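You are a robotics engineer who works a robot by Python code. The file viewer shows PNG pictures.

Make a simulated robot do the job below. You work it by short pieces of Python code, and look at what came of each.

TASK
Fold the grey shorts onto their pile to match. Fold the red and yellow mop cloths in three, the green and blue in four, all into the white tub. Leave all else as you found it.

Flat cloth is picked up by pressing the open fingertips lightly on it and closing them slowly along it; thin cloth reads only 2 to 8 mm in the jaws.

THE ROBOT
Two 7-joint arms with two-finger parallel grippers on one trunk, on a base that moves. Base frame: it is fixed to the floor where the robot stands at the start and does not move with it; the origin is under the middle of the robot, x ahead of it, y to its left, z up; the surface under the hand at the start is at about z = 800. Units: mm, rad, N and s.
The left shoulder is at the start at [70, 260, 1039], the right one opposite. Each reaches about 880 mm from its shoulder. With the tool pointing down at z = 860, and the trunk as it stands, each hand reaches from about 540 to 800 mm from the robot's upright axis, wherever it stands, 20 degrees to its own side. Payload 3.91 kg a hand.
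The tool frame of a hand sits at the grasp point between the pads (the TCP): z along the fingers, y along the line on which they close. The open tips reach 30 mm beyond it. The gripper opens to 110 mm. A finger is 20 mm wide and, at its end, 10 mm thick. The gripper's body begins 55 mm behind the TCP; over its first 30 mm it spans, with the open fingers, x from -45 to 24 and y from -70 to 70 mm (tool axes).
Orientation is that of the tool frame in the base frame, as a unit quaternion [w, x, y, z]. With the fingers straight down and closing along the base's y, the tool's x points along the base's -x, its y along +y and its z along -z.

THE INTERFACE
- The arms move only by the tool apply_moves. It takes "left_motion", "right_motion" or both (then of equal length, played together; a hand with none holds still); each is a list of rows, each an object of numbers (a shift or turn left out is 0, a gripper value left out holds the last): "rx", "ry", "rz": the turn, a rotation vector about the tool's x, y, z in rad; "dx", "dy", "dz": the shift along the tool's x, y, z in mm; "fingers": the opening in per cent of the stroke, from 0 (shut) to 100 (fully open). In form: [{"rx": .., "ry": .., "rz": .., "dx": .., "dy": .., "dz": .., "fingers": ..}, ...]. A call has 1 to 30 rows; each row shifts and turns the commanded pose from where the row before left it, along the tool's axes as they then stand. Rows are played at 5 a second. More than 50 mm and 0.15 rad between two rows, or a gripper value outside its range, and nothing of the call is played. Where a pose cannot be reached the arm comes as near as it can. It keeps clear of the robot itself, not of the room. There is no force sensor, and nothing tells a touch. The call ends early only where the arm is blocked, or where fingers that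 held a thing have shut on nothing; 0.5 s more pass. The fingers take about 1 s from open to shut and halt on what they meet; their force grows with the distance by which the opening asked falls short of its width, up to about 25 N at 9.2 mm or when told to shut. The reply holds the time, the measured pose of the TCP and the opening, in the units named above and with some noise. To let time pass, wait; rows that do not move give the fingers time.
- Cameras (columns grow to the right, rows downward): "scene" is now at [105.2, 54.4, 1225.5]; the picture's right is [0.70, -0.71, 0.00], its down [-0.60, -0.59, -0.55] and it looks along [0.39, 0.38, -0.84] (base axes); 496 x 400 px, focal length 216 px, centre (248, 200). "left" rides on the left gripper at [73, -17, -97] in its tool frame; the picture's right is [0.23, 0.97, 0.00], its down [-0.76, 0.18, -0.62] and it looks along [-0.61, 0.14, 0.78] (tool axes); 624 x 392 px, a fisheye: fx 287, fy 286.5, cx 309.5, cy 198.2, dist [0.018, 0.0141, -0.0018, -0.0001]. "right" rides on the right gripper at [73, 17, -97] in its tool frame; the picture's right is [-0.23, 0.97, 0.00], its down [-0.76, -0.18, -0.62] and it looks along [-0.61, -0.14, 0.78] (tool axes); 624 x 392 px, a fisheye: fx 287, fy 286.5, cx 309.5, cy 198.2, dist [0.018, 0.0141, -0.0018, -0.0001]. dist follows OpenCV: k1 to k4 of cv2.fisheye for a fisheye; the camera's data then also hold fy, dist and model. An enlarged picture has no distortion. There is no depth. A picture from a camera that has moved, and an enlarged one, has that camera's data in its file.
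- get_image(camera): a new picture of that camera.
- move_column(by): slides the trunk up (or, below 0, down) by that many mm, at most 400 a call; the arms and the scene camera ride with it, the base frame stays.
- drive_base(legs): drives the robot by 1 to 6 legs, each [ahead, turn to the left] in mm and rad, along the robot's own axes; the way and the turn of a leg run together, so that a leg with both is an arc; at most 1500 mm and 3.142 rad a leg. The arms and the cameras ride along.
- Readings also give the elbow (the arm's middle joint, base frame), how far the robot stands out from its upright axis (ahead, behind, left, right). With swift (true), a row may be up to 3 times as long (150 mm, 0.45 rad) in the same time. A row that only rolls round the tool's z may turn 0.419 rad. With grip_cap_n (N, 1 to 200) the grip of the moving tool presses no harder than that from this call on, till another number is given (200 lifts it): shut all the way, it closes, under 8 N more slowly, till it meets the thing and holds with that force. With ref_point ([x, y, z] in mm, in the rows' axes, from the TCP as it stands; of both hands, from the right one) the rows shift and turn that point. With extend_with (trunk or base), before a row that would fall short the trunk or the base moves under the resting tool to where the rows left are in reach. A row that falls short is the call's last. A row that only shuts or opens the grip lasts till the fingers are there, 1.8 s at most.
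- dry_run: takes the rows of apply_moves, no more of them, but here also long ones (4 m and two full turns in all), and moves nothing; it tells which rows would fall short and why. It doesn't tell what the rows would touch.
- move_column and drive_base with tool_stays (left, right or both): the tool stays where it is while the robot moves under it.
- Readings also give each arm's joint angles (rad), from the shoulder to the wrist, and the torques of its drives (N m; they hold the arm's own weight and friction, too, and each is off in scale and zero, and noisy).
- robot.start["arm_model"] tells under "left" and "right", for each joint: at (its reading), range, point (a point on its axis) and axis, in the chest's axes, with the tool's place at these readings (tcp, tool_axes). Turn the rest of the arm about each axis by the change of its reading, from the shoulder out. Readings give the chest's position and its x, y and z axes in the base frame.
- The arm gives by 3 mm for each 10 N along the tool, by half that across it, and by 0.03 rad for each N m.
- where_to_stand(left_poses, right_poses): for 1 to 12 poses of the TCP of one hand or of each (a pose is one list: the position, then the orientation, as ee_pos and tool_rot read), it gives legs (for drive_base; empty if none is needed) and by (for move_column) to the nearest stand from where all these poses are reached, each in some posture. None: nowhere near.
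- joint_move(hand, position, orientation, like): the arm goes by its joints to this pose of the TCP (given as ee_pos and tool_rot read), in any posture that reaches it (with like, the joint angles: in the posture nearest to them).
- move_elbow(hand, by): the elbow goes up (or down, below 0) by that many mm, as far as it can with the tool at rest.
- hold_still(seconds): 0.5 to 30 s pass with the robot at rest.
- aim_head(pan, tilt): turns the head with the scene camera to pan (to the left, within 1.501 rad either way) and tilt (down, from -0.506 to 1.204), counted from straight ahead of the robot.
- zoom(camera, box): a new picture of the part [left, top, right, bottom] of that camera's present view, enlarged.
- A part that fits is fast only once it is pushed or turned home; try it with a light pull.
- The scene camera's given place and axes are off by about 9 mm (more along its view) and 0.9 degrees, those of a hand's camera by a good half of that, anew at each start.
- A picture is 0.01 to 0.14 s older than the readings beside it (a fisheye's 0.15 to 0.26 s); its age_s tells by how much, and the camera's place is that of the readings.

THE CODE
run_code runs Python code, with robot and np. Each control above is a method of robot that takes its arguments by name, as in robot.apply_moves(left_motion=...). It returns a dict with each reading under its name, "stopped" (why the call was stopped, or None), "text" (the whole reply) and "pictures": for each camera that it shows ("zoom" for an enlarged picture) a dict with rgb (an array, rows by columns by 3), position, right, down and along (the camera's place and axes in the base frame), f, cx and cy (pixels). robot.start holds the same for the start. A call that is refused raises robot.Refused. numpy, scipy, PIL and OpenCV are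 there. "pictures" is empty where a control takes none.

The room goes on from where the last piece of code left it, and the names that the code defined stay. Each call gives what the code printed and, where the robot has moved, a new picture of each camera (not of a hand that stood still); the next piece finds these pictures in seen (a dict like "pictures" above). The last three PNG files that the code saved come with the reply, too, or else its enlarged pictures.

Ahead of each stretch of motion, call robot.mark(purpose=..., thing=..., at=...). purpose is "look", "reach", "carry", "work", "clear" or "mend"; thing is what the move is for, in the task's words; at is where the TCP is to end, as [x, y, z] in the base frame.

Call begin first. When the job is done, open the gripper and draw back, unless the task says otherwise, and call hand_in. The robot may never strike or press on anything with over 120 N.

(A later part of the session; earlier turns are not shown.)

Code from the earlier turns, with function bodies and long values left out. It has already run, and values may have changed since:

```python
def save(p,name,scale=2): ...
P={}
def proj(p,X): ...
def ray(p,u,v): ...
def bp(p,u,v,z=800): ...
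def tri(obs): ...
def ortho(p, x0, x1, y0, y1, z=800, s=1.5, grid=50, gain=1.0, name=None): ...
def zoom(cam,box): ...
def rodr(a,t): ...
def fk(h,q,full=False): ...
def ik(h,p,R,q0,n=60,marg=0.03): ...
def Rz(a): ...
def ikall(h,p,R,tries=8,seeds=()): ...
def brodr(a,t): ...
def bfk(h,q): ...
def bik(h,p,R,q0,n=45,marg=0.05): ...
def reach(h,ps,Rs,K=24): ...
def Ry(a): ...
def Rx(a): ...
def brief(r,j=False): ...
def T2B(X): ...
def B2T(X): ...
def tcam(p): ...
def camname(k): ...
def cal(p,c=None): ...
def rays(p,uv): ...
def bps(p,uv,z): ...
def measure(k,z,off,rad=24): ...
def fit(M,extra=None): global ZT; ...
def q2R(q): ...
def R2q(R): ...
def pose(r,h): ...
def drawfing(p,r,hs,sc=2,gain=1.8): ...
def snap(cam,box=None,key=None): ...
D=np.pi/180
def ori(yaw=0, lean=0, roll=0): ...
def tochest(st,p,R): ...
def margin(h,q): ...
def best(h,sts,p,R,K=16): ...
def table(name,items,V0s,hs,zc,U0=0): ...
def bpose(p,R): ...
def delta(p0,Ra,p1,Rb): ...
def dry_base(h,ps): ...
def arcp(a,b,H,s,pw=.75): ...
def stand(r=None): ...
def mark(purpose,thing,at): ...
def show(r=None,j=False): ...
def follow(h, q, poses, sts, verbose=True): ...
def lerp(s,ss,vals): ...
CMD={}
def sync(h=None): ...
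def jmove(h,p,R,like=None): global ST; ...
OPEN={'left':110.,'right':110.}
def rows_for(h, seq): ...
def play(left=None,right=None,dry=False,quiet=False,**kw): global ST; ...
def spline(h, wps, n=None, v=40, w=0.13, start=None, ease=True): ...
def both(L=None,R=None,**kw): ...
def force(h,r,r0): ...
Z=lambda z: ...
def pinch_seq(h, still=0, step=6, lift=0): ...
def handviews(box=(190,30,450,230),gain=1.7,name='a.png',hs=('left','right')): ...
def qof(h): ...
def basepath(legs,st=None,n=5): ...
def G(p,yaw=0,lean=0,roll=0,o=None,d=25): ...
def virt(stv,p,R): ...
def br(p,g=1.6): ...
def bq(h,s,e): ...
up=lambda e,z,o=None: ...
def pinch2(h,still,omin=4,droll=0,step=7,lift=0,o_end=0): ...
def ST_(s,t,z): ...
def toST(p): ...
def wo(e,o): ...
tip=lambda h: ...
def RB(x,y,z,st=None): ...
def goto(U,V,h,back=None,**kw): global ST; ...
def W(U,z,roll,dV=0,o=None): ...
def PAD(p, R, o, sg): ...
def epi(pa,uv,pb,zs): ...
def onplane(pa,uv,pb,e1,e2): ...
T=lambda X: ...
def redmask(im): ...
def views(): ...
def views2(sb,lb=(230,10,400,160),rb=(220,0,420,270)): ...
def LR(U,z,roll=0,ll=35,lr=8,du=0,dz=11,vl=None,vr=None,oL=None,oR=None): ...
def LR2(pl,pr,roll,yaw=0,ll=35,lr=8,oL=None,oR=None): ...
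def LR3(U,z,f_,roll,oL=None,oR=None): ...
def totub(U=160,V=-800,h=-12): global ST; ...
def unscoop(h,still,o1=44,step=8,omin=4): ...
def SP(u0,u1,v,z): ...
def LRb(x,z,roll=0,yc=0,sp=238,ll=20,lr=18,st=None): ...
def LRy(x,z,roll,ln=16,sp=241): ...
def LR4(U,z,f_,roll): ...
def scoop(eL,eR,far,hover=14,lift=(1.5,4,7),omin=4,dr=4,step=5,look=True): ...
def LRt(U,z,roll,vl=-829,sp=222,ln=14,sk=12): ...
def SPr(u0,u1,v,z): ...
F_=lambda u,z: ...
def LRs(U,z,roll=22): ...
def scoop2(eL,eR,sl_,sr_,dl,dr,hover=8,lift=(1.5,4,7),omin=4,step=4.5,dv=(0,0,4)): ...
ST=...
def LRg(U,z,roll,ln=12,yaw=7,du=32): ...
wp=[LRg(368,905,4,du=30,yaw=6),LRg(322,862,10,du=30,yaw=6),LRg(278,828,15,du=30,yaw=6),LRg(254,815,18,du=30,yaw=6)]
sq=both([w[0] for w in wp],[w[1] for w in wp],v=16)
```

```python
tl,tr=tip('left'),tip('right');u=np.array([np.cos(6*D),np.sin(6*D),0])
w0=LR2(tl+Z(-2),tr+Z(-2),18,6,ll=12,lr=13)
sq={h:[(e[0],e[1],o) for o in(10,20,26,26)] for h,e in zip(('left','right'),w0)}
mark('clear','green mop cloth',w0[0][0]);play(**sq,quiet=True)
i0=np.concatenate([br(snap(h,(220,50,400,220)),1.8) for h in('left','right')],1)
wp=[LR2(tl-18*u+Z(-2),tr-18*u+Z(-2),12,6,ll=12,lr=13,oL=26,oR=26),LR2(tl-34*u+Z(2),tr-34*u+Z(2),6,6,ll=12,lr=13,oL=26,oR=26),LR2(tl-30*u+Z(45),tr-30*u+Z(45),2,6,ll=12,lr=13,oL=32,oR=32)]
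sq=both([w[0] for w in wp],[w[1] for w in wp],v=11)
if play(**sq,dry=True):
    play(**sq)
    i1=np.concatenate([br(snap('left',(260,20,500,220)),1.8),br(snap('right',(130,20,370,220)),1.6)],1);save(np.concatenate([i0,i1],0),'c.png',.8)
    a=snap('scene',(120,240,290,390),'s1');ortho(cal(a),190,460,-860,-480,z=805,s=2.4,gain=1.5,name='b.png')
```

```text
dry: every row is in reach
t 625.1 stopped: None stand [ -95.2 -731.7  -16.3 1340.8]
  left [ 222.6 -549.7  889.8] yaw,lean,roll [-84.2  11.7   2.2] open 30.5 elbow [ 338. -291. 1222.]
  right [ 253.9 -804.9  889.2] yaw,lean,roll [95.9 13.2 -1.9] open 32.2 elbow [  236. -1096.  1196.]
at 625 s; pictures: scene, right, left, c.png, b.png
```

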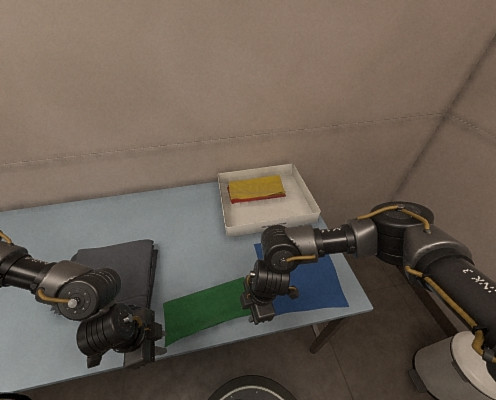

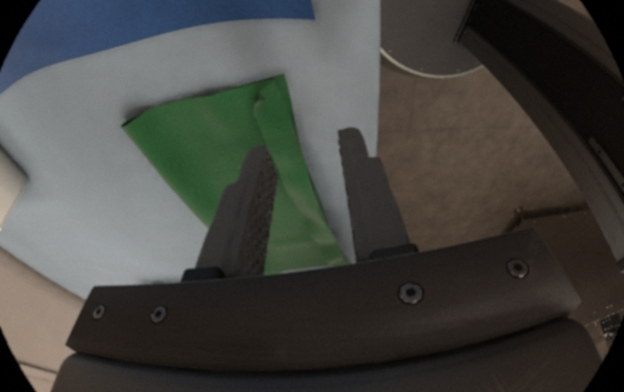

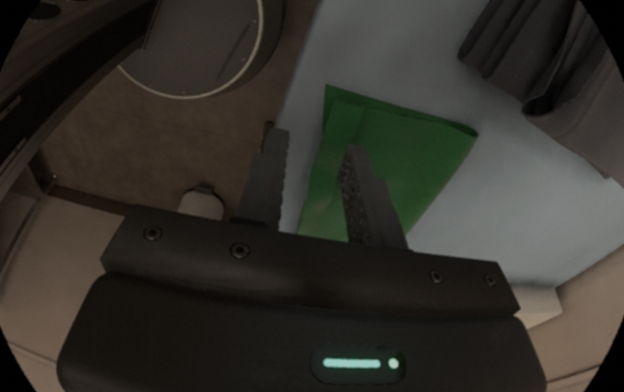

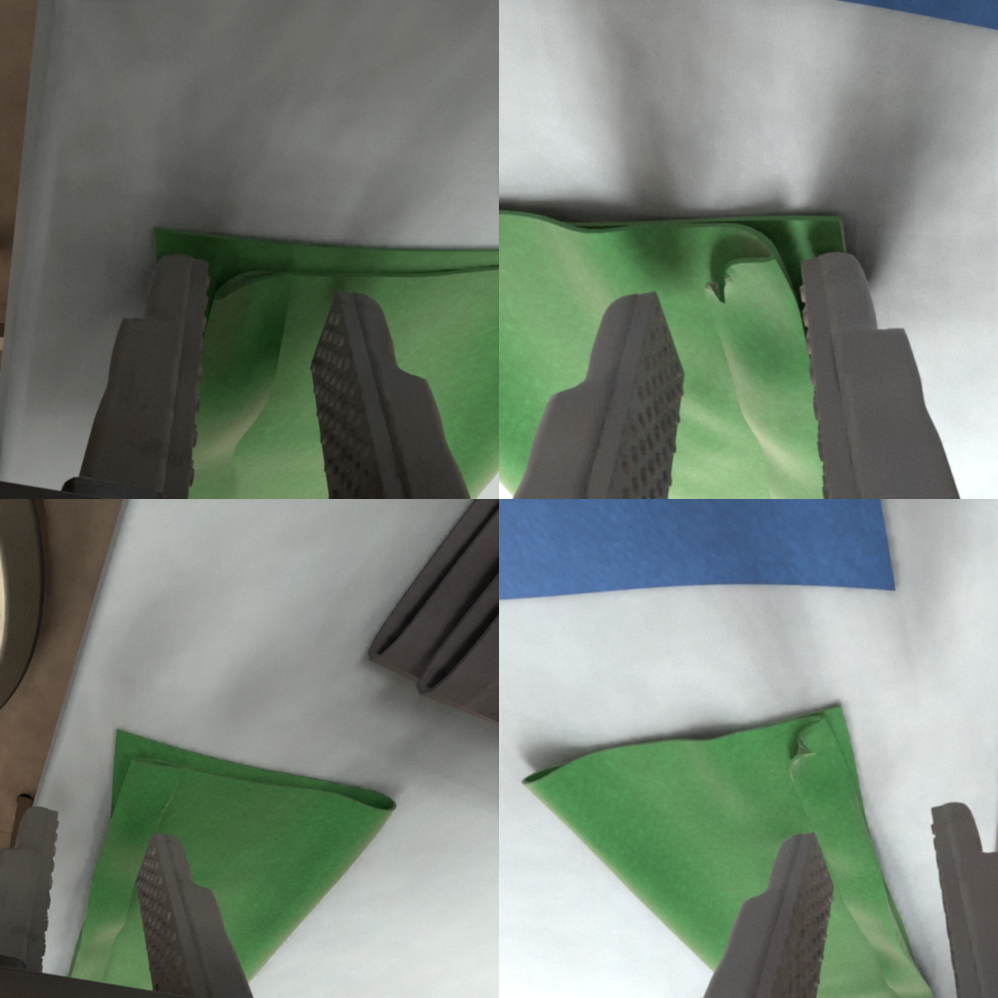

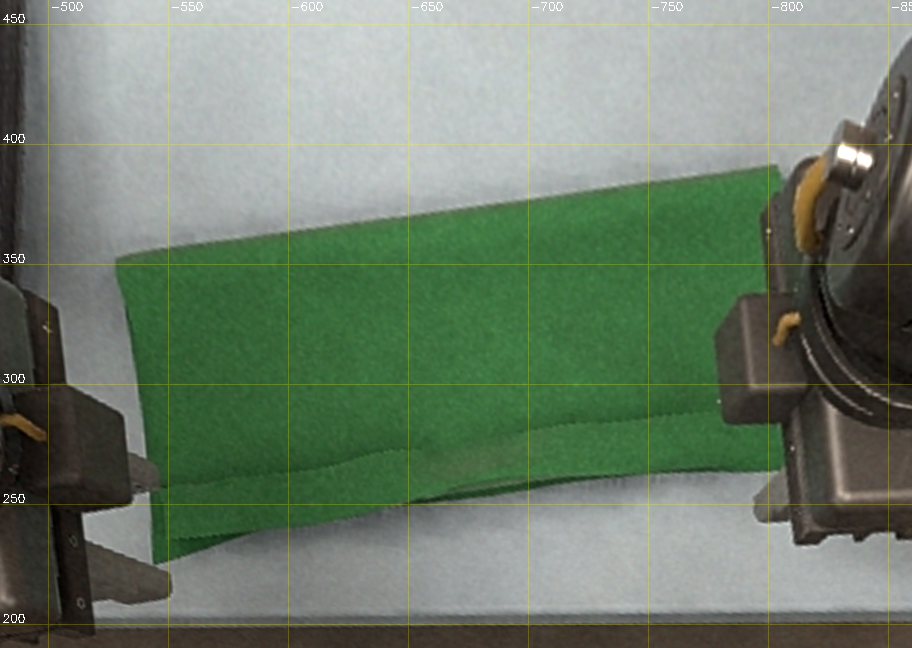

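```python
c=snap('left',(260,40,460,240),'l1');b=snap('right',(180,40,380,240),'r1')
i1=ortho(cal(c),200,320,-640,-520,z=805,s=5,grid=10,gain=2.4);i2=ortho(cal(b),220,340,-840,-720,z=805,s=5,grid=10,gain=1.9);save(np.concatenate([i1,i2],1),'a.png',1)
save(br(snap('right',(240,60,310,130)),2),'b.png',1.3)
```

```text
at 625 s; pictures: a.png, b.png
```

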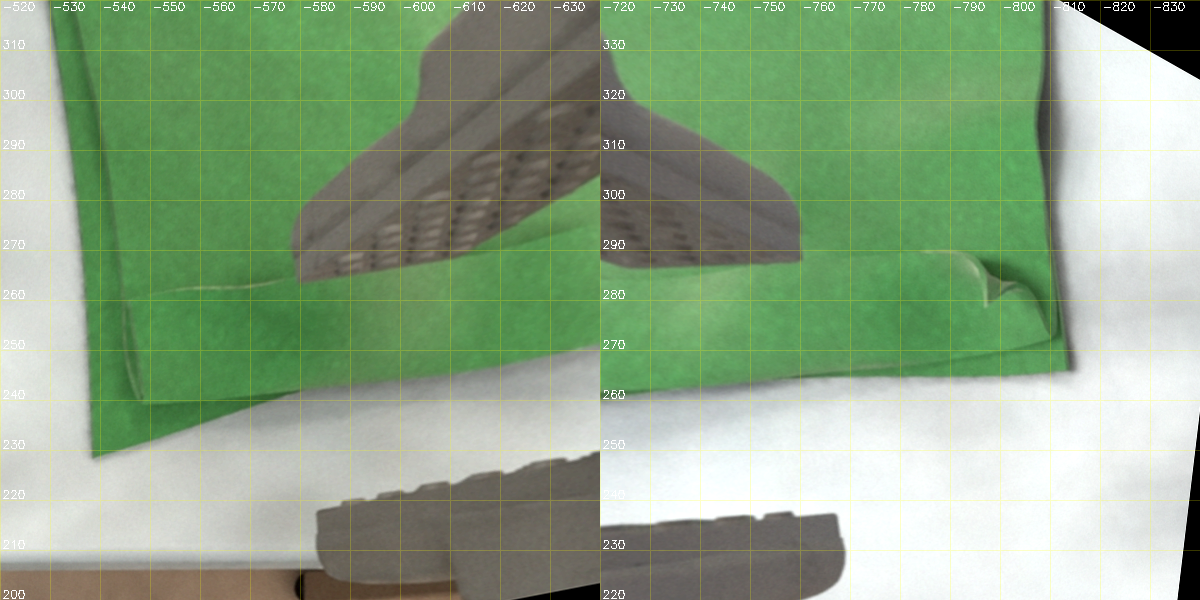

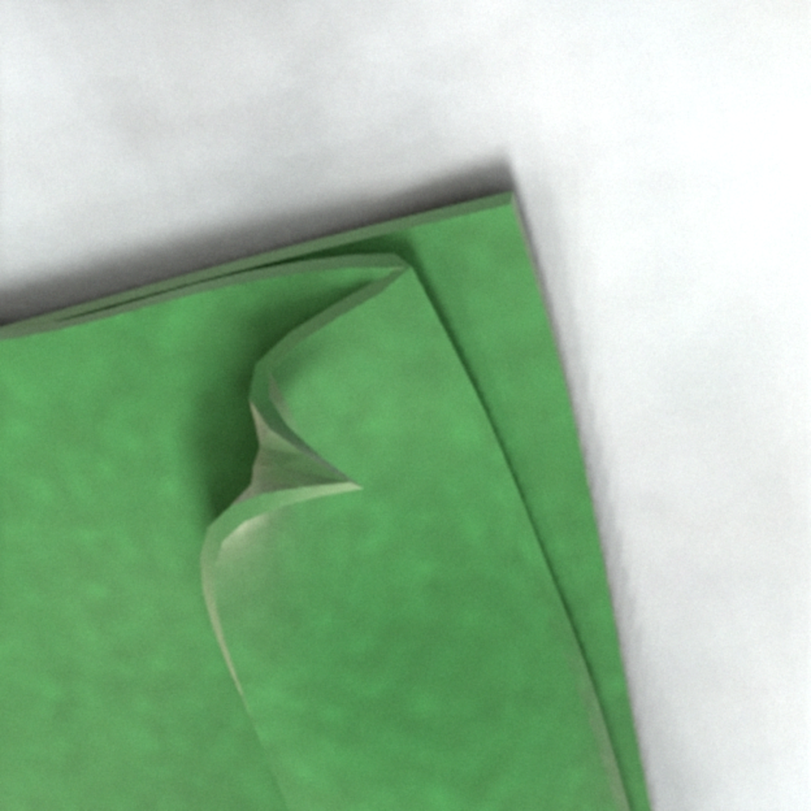

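```python
show(j=True)
```

```text
t 625.1 stopped: None stand [ -95.2 -731.7  -16.3 1340.8]
  left [ 222.6 -549.7  889.8] yaw,lean,roll [-84.2  11.7   2.2] open 30.5 elbow [ 338. -291. 1222.]
     q [1.145, 0.916, -2.112, 2.409, -0.792, -0.862, 1.517] tau [11.62, 3.36, 4.48, 4.81, 0.31, -0.06, 0.03]
  right [ 253.9 -804.9  889.2] yaw,lean,roll [95.9 13.2 -1.9] open 32.2 elbow [  236. -1096.  1196.]
     q [1.199, 0.07, -1.819, 1.775, -1.131, -0.384, 1.223] tau [18.65, -2.82, 6.5, 3.26, 0.51, -0.02, -0.16]
at 625 s; pictures: none, as the robot has not moved
```

```python
p=snap('scene',key='s0');save(p,'s.png',2)
pl=snap('left',key='l0');pr=snap('right',key='r0')
save(np.concatenate([br(pl,1.4),br(pr,1.4)],1),'a.png',1.3)
print(list(P.keys())[-10:])
z=snap('scene',(150,130,400,340),key='z0')
ortho(cal(z),190,450,-880,-480,802,s=2.5,grid=50,gain=1.4,name='o.png');
```

```text
['lb', 'lb2', 'sa', 'la', 'ra', 'lr', 'sr', 'rr', 'l1', 'r1']
at 625 s; pictures: s.png, a.png, o.png
```

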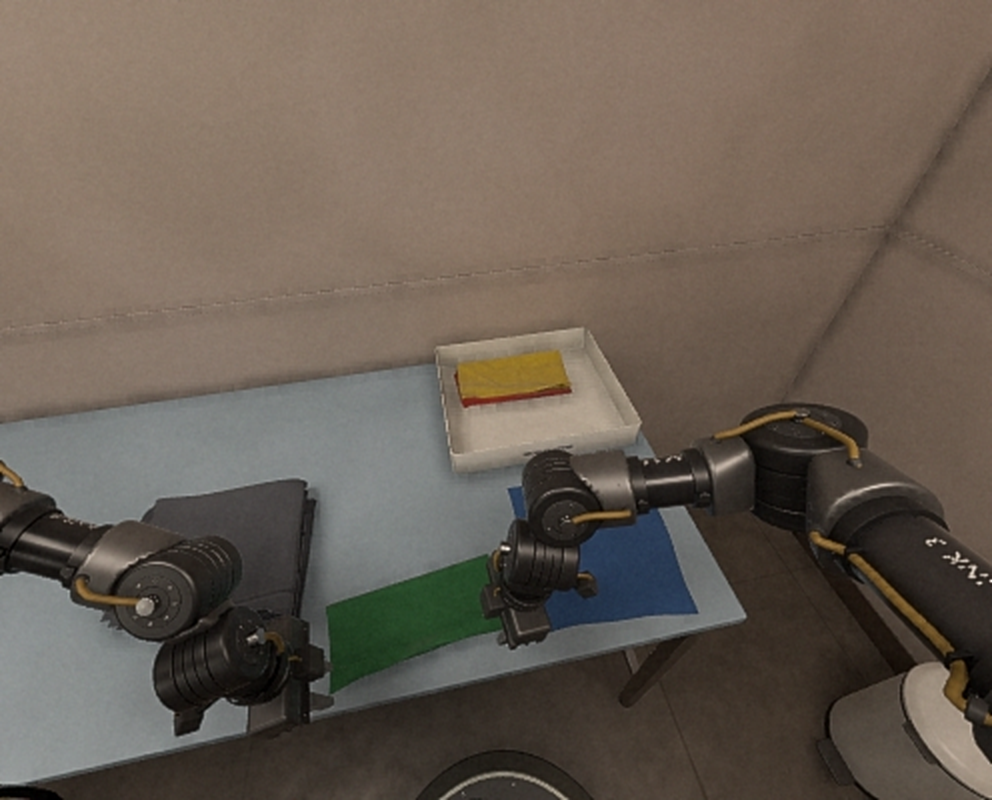

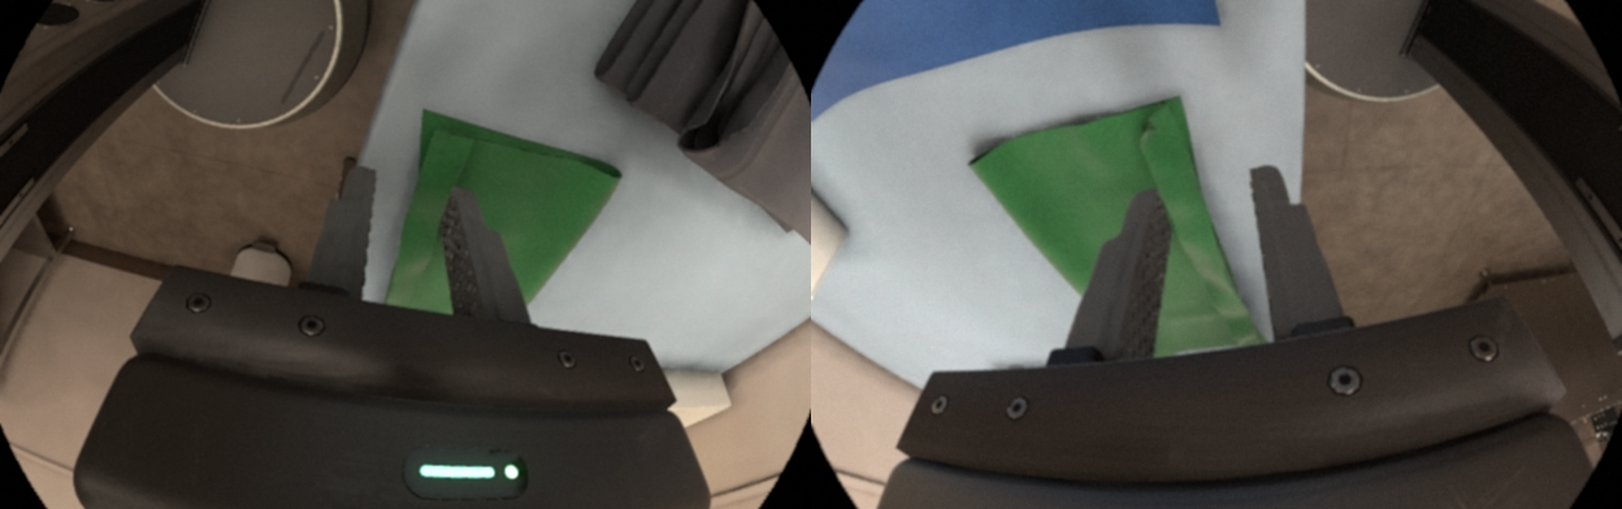

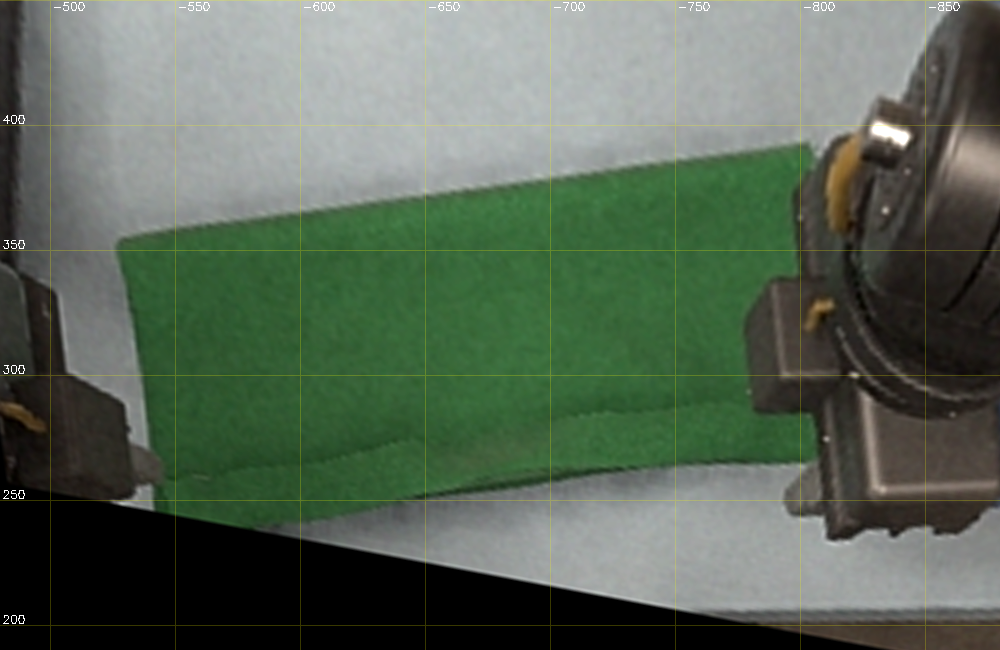

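```python
zl=snap('left',(280,60,500,260),key='zl');zr=snap('right',(110,50,360,280),key='zr')
save(br(zl,1.6),'a.png',1.5);save(br(zr,1.6),'b.png',1.5)
o1=ortho(cal(zl),200,380,-680,-510,803,s=3.5,grid=20,gain=1.7)
o2=ortho(cal(zr),230,410,-840,-670,803,s=3.5,grid=20,gain=1.7)
save(np.concatenate([o1,o2],1),'o.png',1)
```

```text
at 625 s; pictures: a.png, b.png, o.png
```

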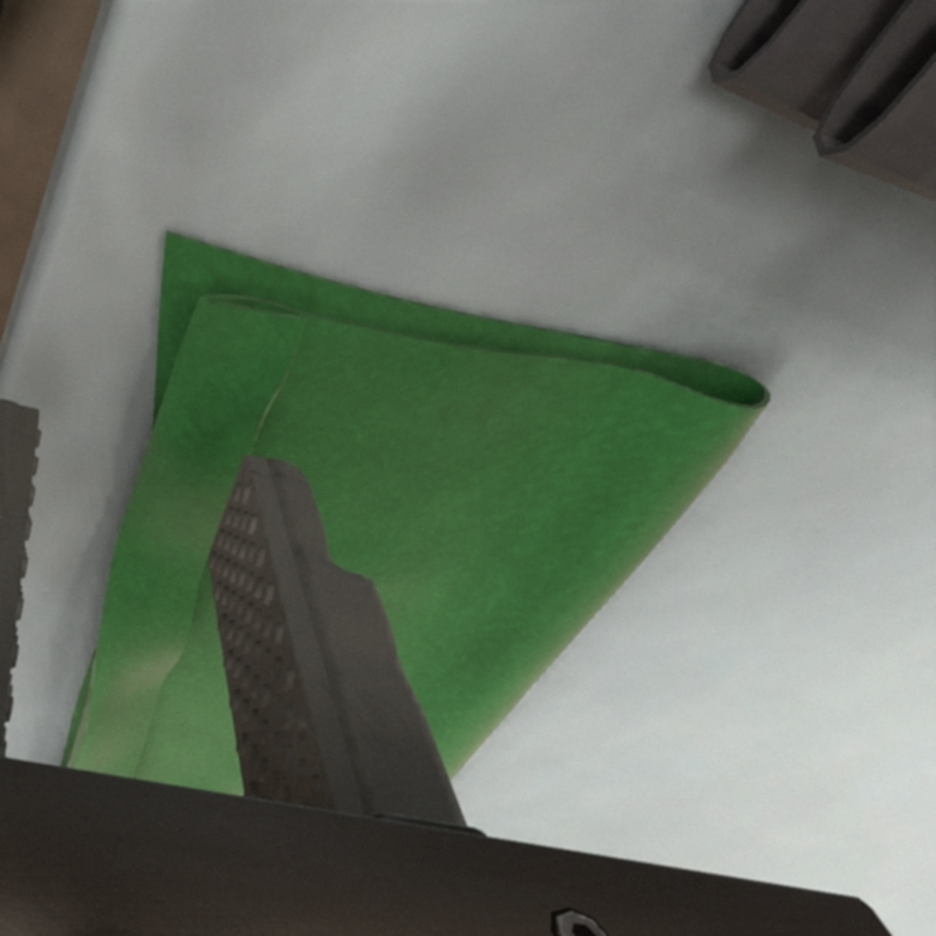

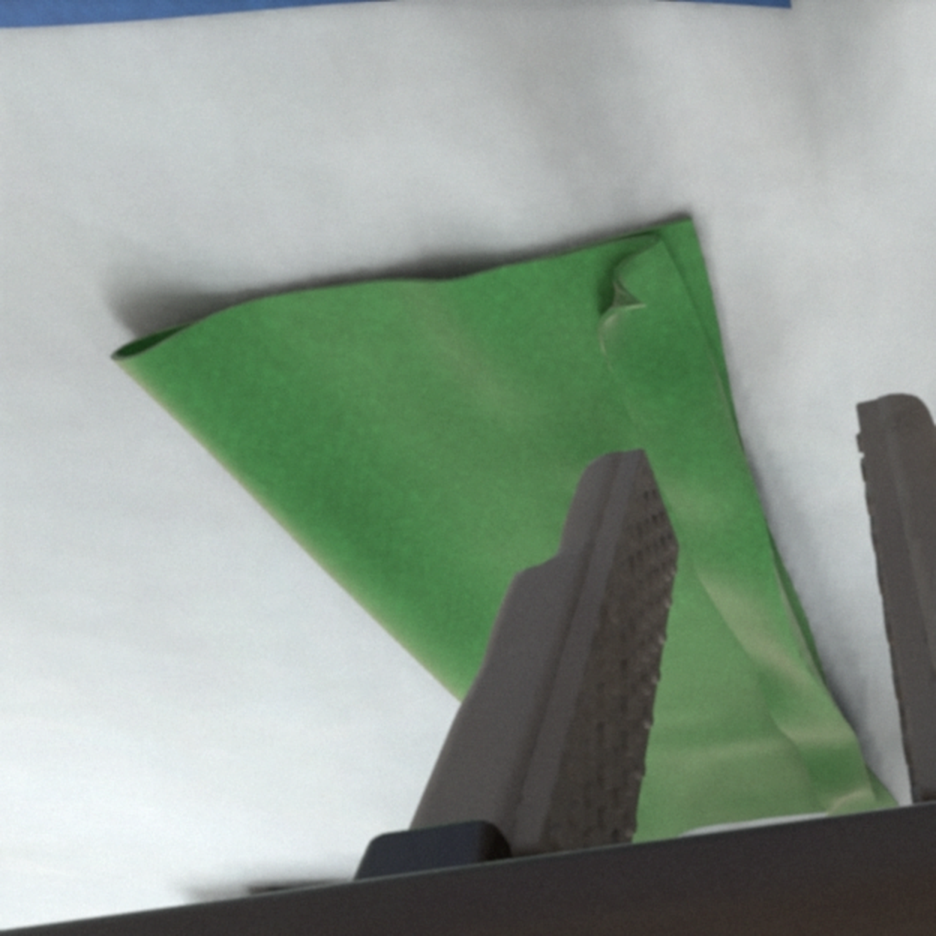

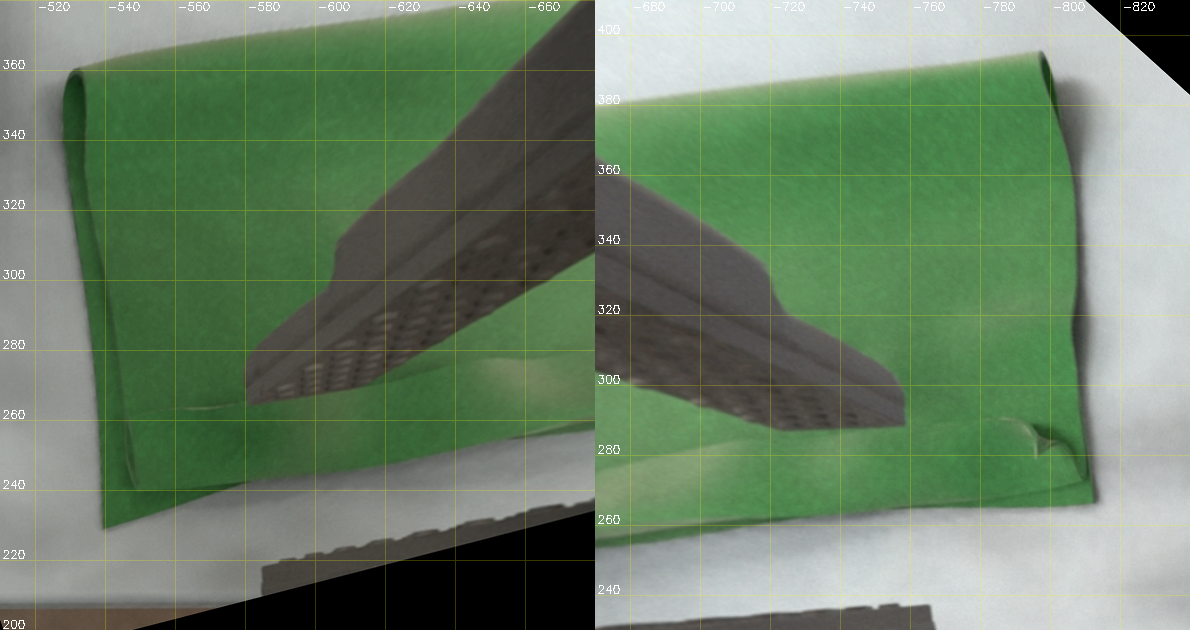

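```python
nrm=np.array([np.cos(7*D),np.sin(7*D),0])
def spread(h,pfar,ln,o0=20,o1=64,r0=3,r1=0,n=9,yaw=7):
    sg=1 if h=='left' else -1;out=[]
    for f in np.linspace(0,1,n+1):
        R=ori(-90*sg+yaw,ln,-sg*(r0+(r1-r0)*f));out.append(PAD(pfar,R,float(o0+(o1-o0)*f),sg))
    return out
for ln in (3,6,9):
    sL=spread('left',[283,-562,800.3+10*np.sin(ln*D)],ln);sR=spread('right',[310,-780,800.3+10*np.sin(ln*D)],ln)
    sq=both([up(sL[0],14),sL[0]],[up(sR[0],14),sR[0]],v=16)
    print(ln,len(sq['left']));play(left=sq['left']+sL[1:],right=sq['right']+sR[1:],dry=True)
```

```text
3 8
dry: every row is in reach
6 8
dry: every row is in reach
9 8
dry: every row is in reach
at 625 s; pictures: scene
```

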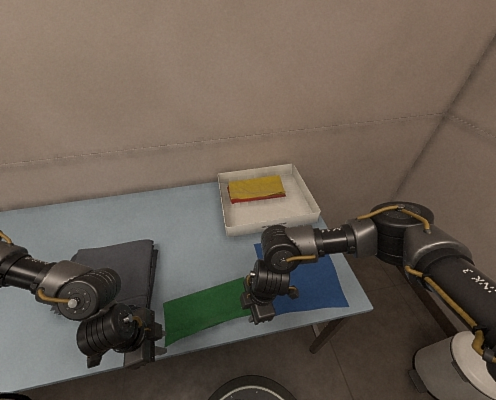

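```python
ln=3
sL=spread('left',[283,-562,800.0+10*np.sin(ln*D)],ln);sR=spread('right',[310,-780,800.0+10*np.sin(ln*D)],ln)
mark('mend','green mop cloth',sL[0][0])
sq=both([up(sL[0],12),sL[0]],[up(sR[0],12),sR[0]],v=16)
play(**sq)
print('press',[round(float(pose(ST,h)[0][2]-CMD[h][0][2]),1) for h in('left','right')])
handviews((200,50,420,230),1.7,'a.png')
```

```text
t 627.3 stopped: None stand [ -96.5 -731.6  -16.3 1340.9]
  left [ 274.6 -561.7  835.2] yaw,lean,roll [-83.    2.9  -2.5] open 19.7 elbow [ 370. -352. 1215.]
  right [ 301.1 -782.5  833. ] yaw,lean,roll [97.   3.1  2.6] open 19.9 elbow [  246. -1000.  1185.]
press [4.2, 2.0]
at 627 s; pictures: scene, right, left, a.png
```

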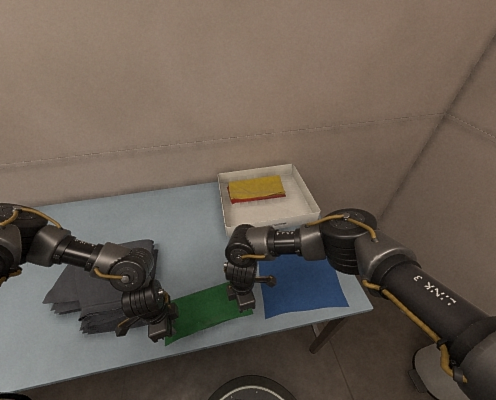

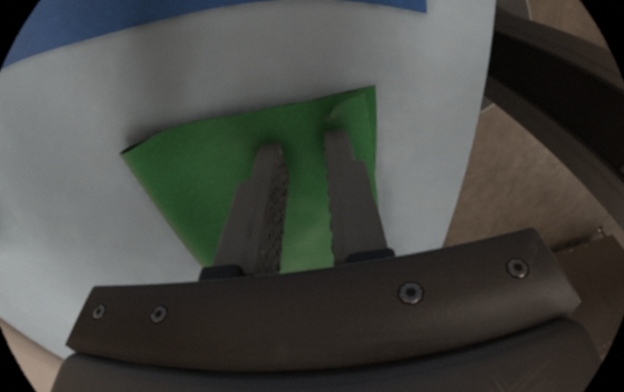

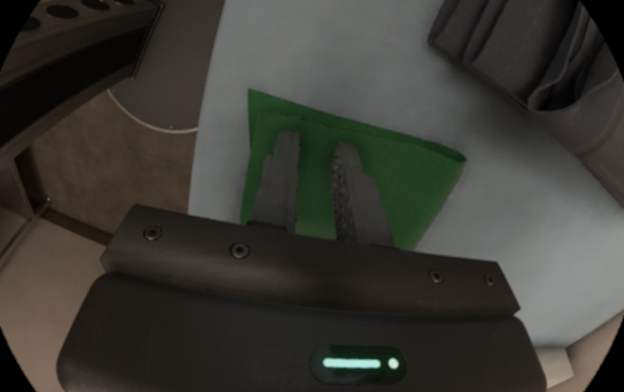

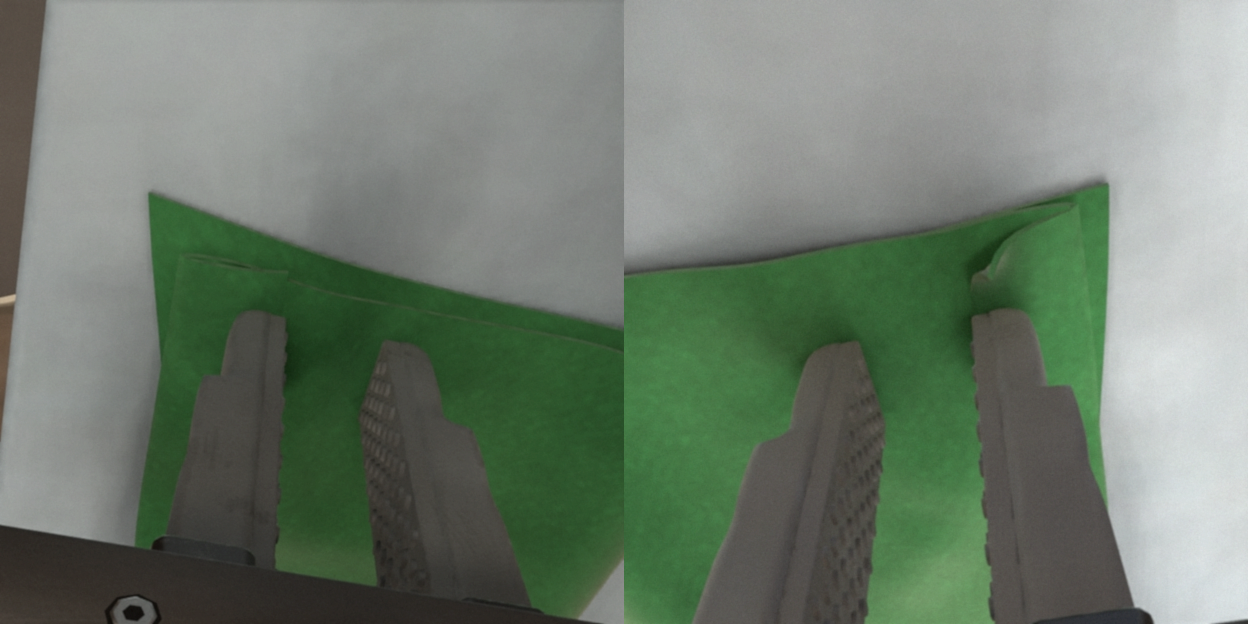

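```python
sL=[up(e,1.0) for e in sL]
play(left=sL[1:5],right=sR[1:5],quiet=True);show()
handviews((200,50,420,230),1.7,'a.png')
```

```text
t 628.6 stopped: None stand [ -96.  -731.3  -16.3 1340.7]
  left [ 265.4 -563.   835.3] yaw,lean,roll [-83.1   3.1  -1.2] open 39.1 elbow [ 369. -354. 1209.]
  right [ 291.8 -783.4  833. ] yaw,lean,roll [97.1  3.   1.5] open 39.6 elbow [  244. -1007.  1183.]
at 629 s; pictures: scene, right, left, a.png
```

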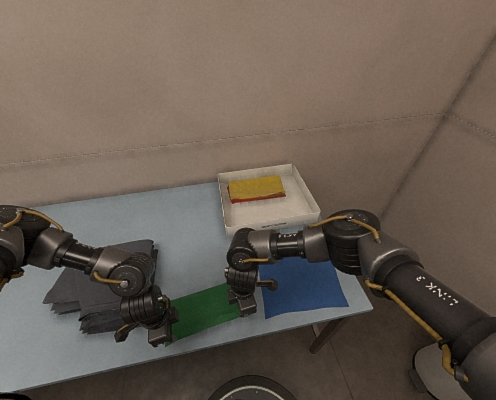

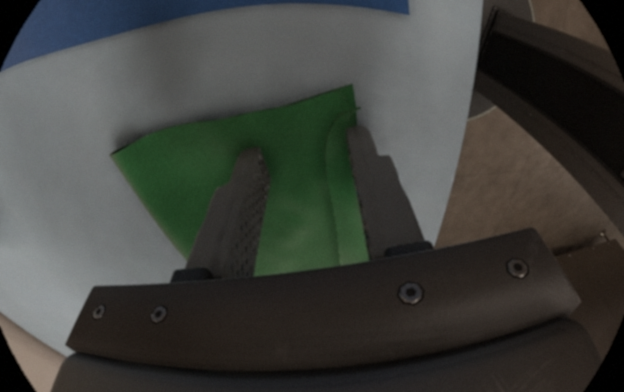

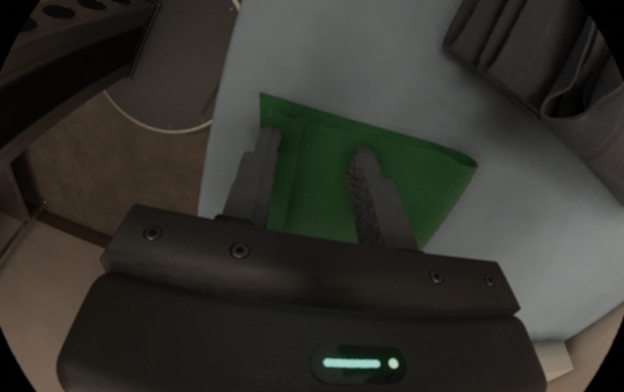

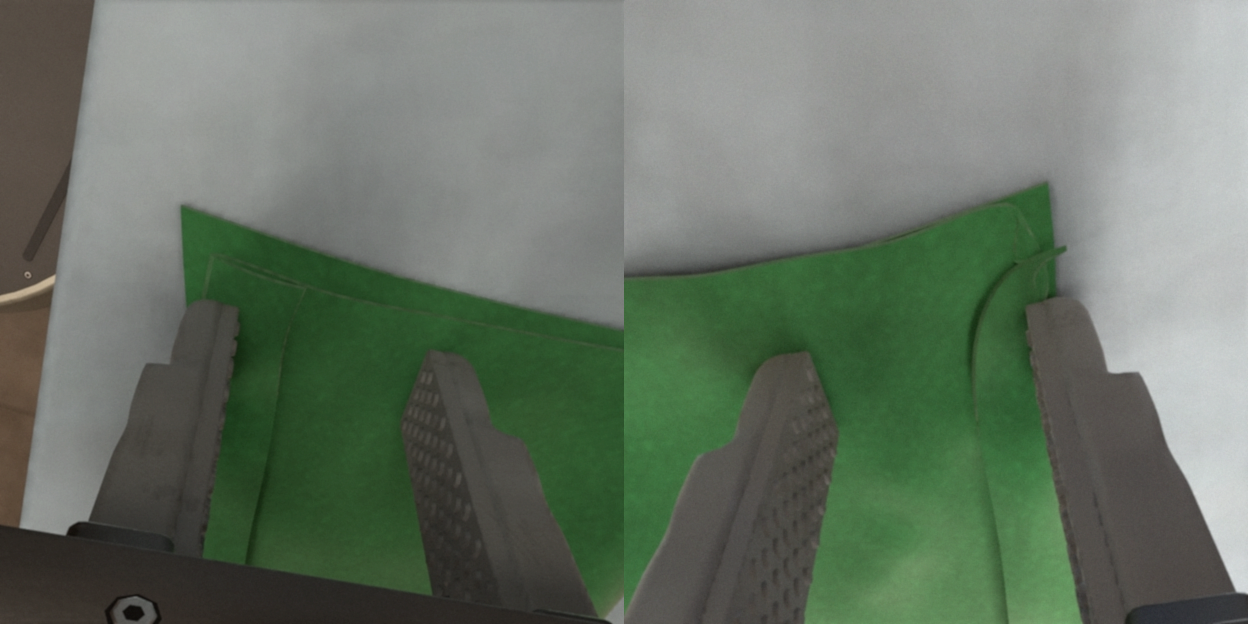

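```python
zl=snap('left',(240,80,360,240),key='zl');zr=snap('right',(280,70,400,230),key='zr')
save(br(zl,2.2),'a.png',1.5);save(br(zr,2.0),'b.png',1.5)
z=snap('scene',(160,270,270,350),key='z0');save(br(z,1.6),'c.png',2)
print(zl['rgb'].shape,zr['rgb'].shape,z['rgb'].shape)
```

```text
(624, 624, 3) (624, 624, 3) (400, 496, 3)
at 629 s; pictures: a.png, b.png, c.png
```

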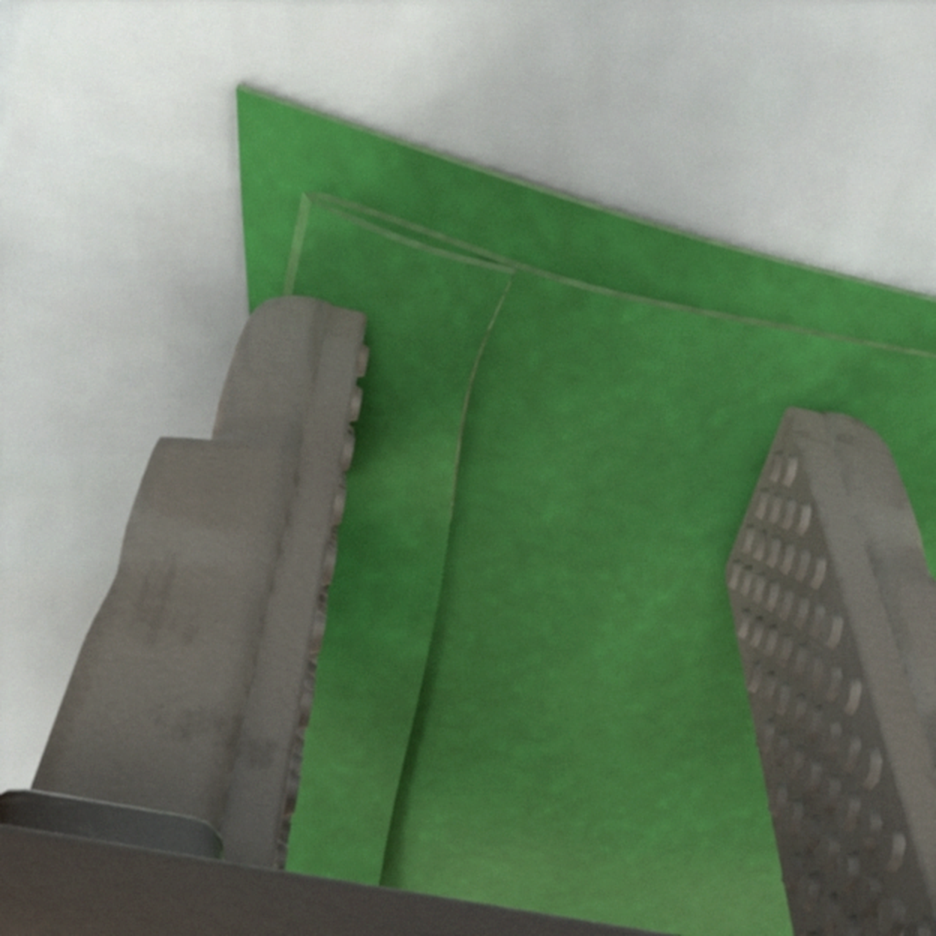

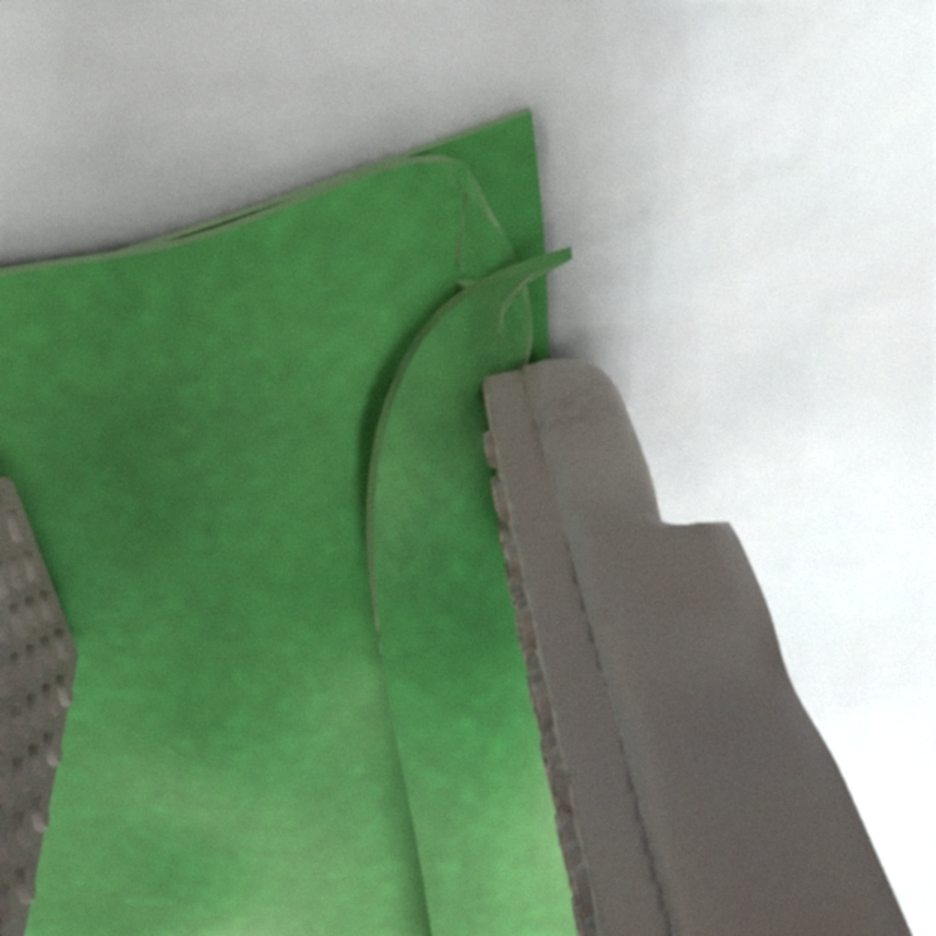

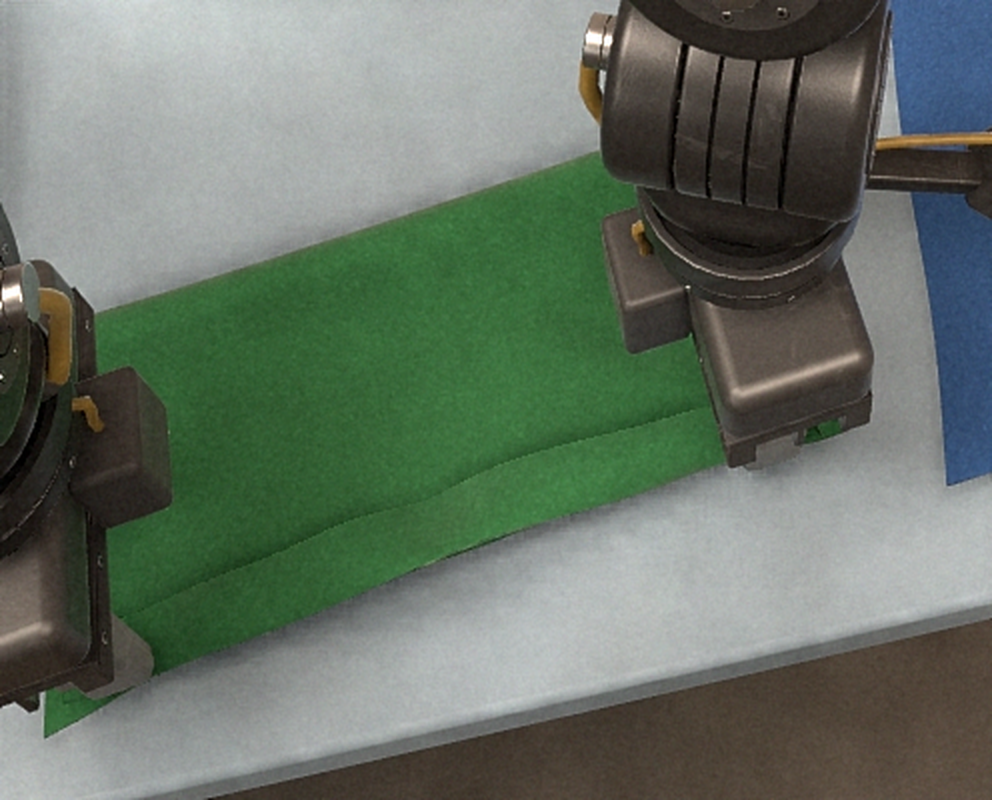

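```python
def nearpad(h):
    p,R=CMD[h];sg=-1 if h=='left' else 1
    return p+30*R[:,2]+sg*OPEN[h]/2*R[:,1]
nL,nR=nearpad('left'),nearpad('right');print(nL,nR)
def closefar(h,pn,os_,roll,ln=3,yaw=7):
    sg=1 if h=='left' else -1
    return [PAD(pn,ori(-90*sg+yaw,ln,sg*r),float(o),-sg) for o,r in zip(os_,roll)]
os_=[39.5,33,26,20,15,12];rl=[0,.2,.3,.3,.3,.3]
cL=closefar('left',nL+Z(.3),os_,rl);cR=closefar('right',nR+Z(-.3),os_,rl)
play(left=cL,right=cR,quiet=True);show()
handviews((230,60,400,220),2.0,'a.png')
```

```text
[ 243.7558948  -566.81857023  802.67382177] [ 270.7558948  -784.81857023  801.67382177]
t 630.2 stopped: None stand [ -95.7 -731.3  -16.3 1341.1]
  left [ 250.5 -565.2  835.5] yaw,lean,roll [-83.1   3.    0.3] open 11.3 elbow [ 369. -362. 1201.]
  right [ 277.4 -784.8  833.2] yaw,lean,roll [97.2  2.8 -0.3] open 11.0 elbow [  244. -1014.  1182.]
at 630 s; pictures: scene, right, left, a.png
```

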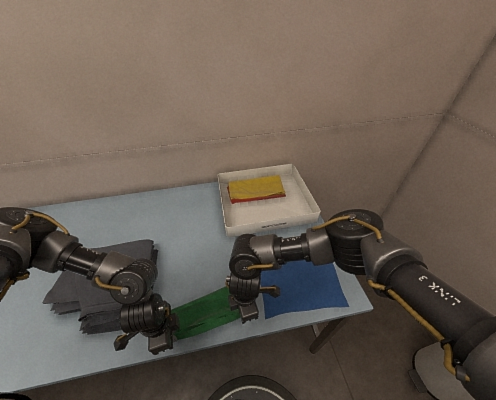

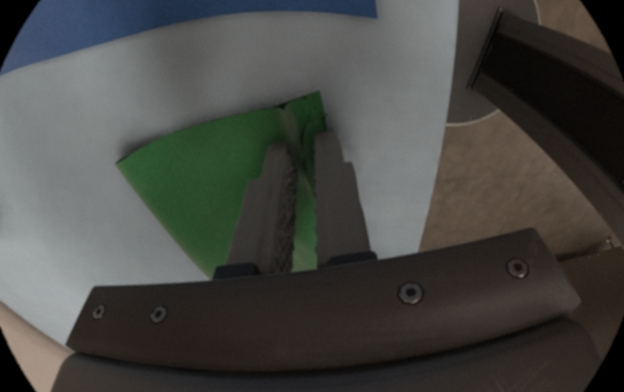

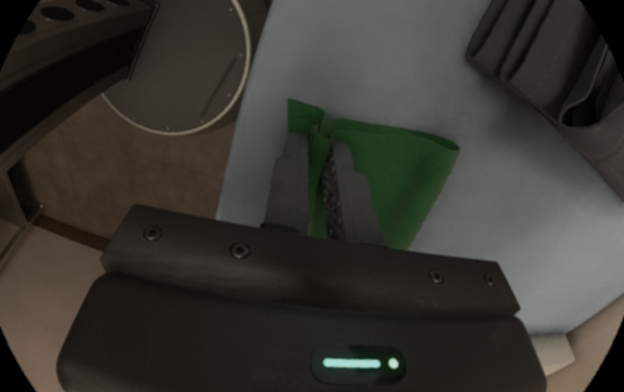

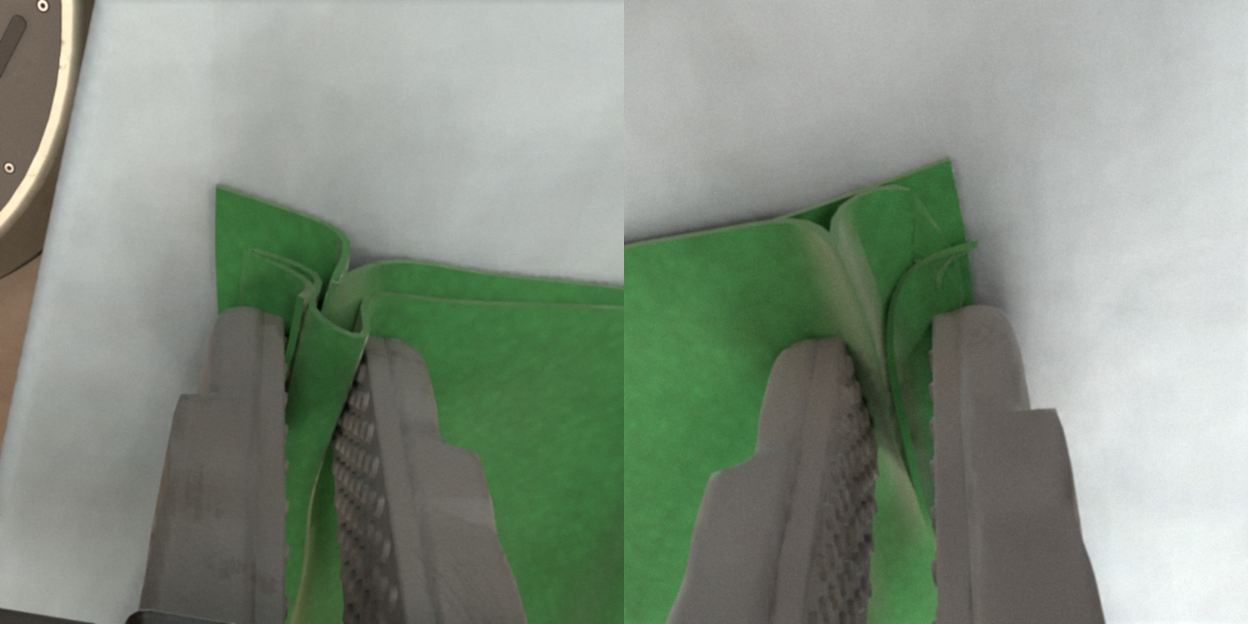

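```python
z=snap('scene',(160,270,270,350),key='z0');save(br(z,1.6),'c.png',2)
zl=snap('left',(260,90,370,240),key='zl');zr=snap('right',(255,90,365,270),key='zr')
save(br(zl,2.2),'a.png',1.5);save(br(zr,2.0),'b.png',1.5)
```

```text
at 630 s; pictures: c.png, a.png, b.png
```

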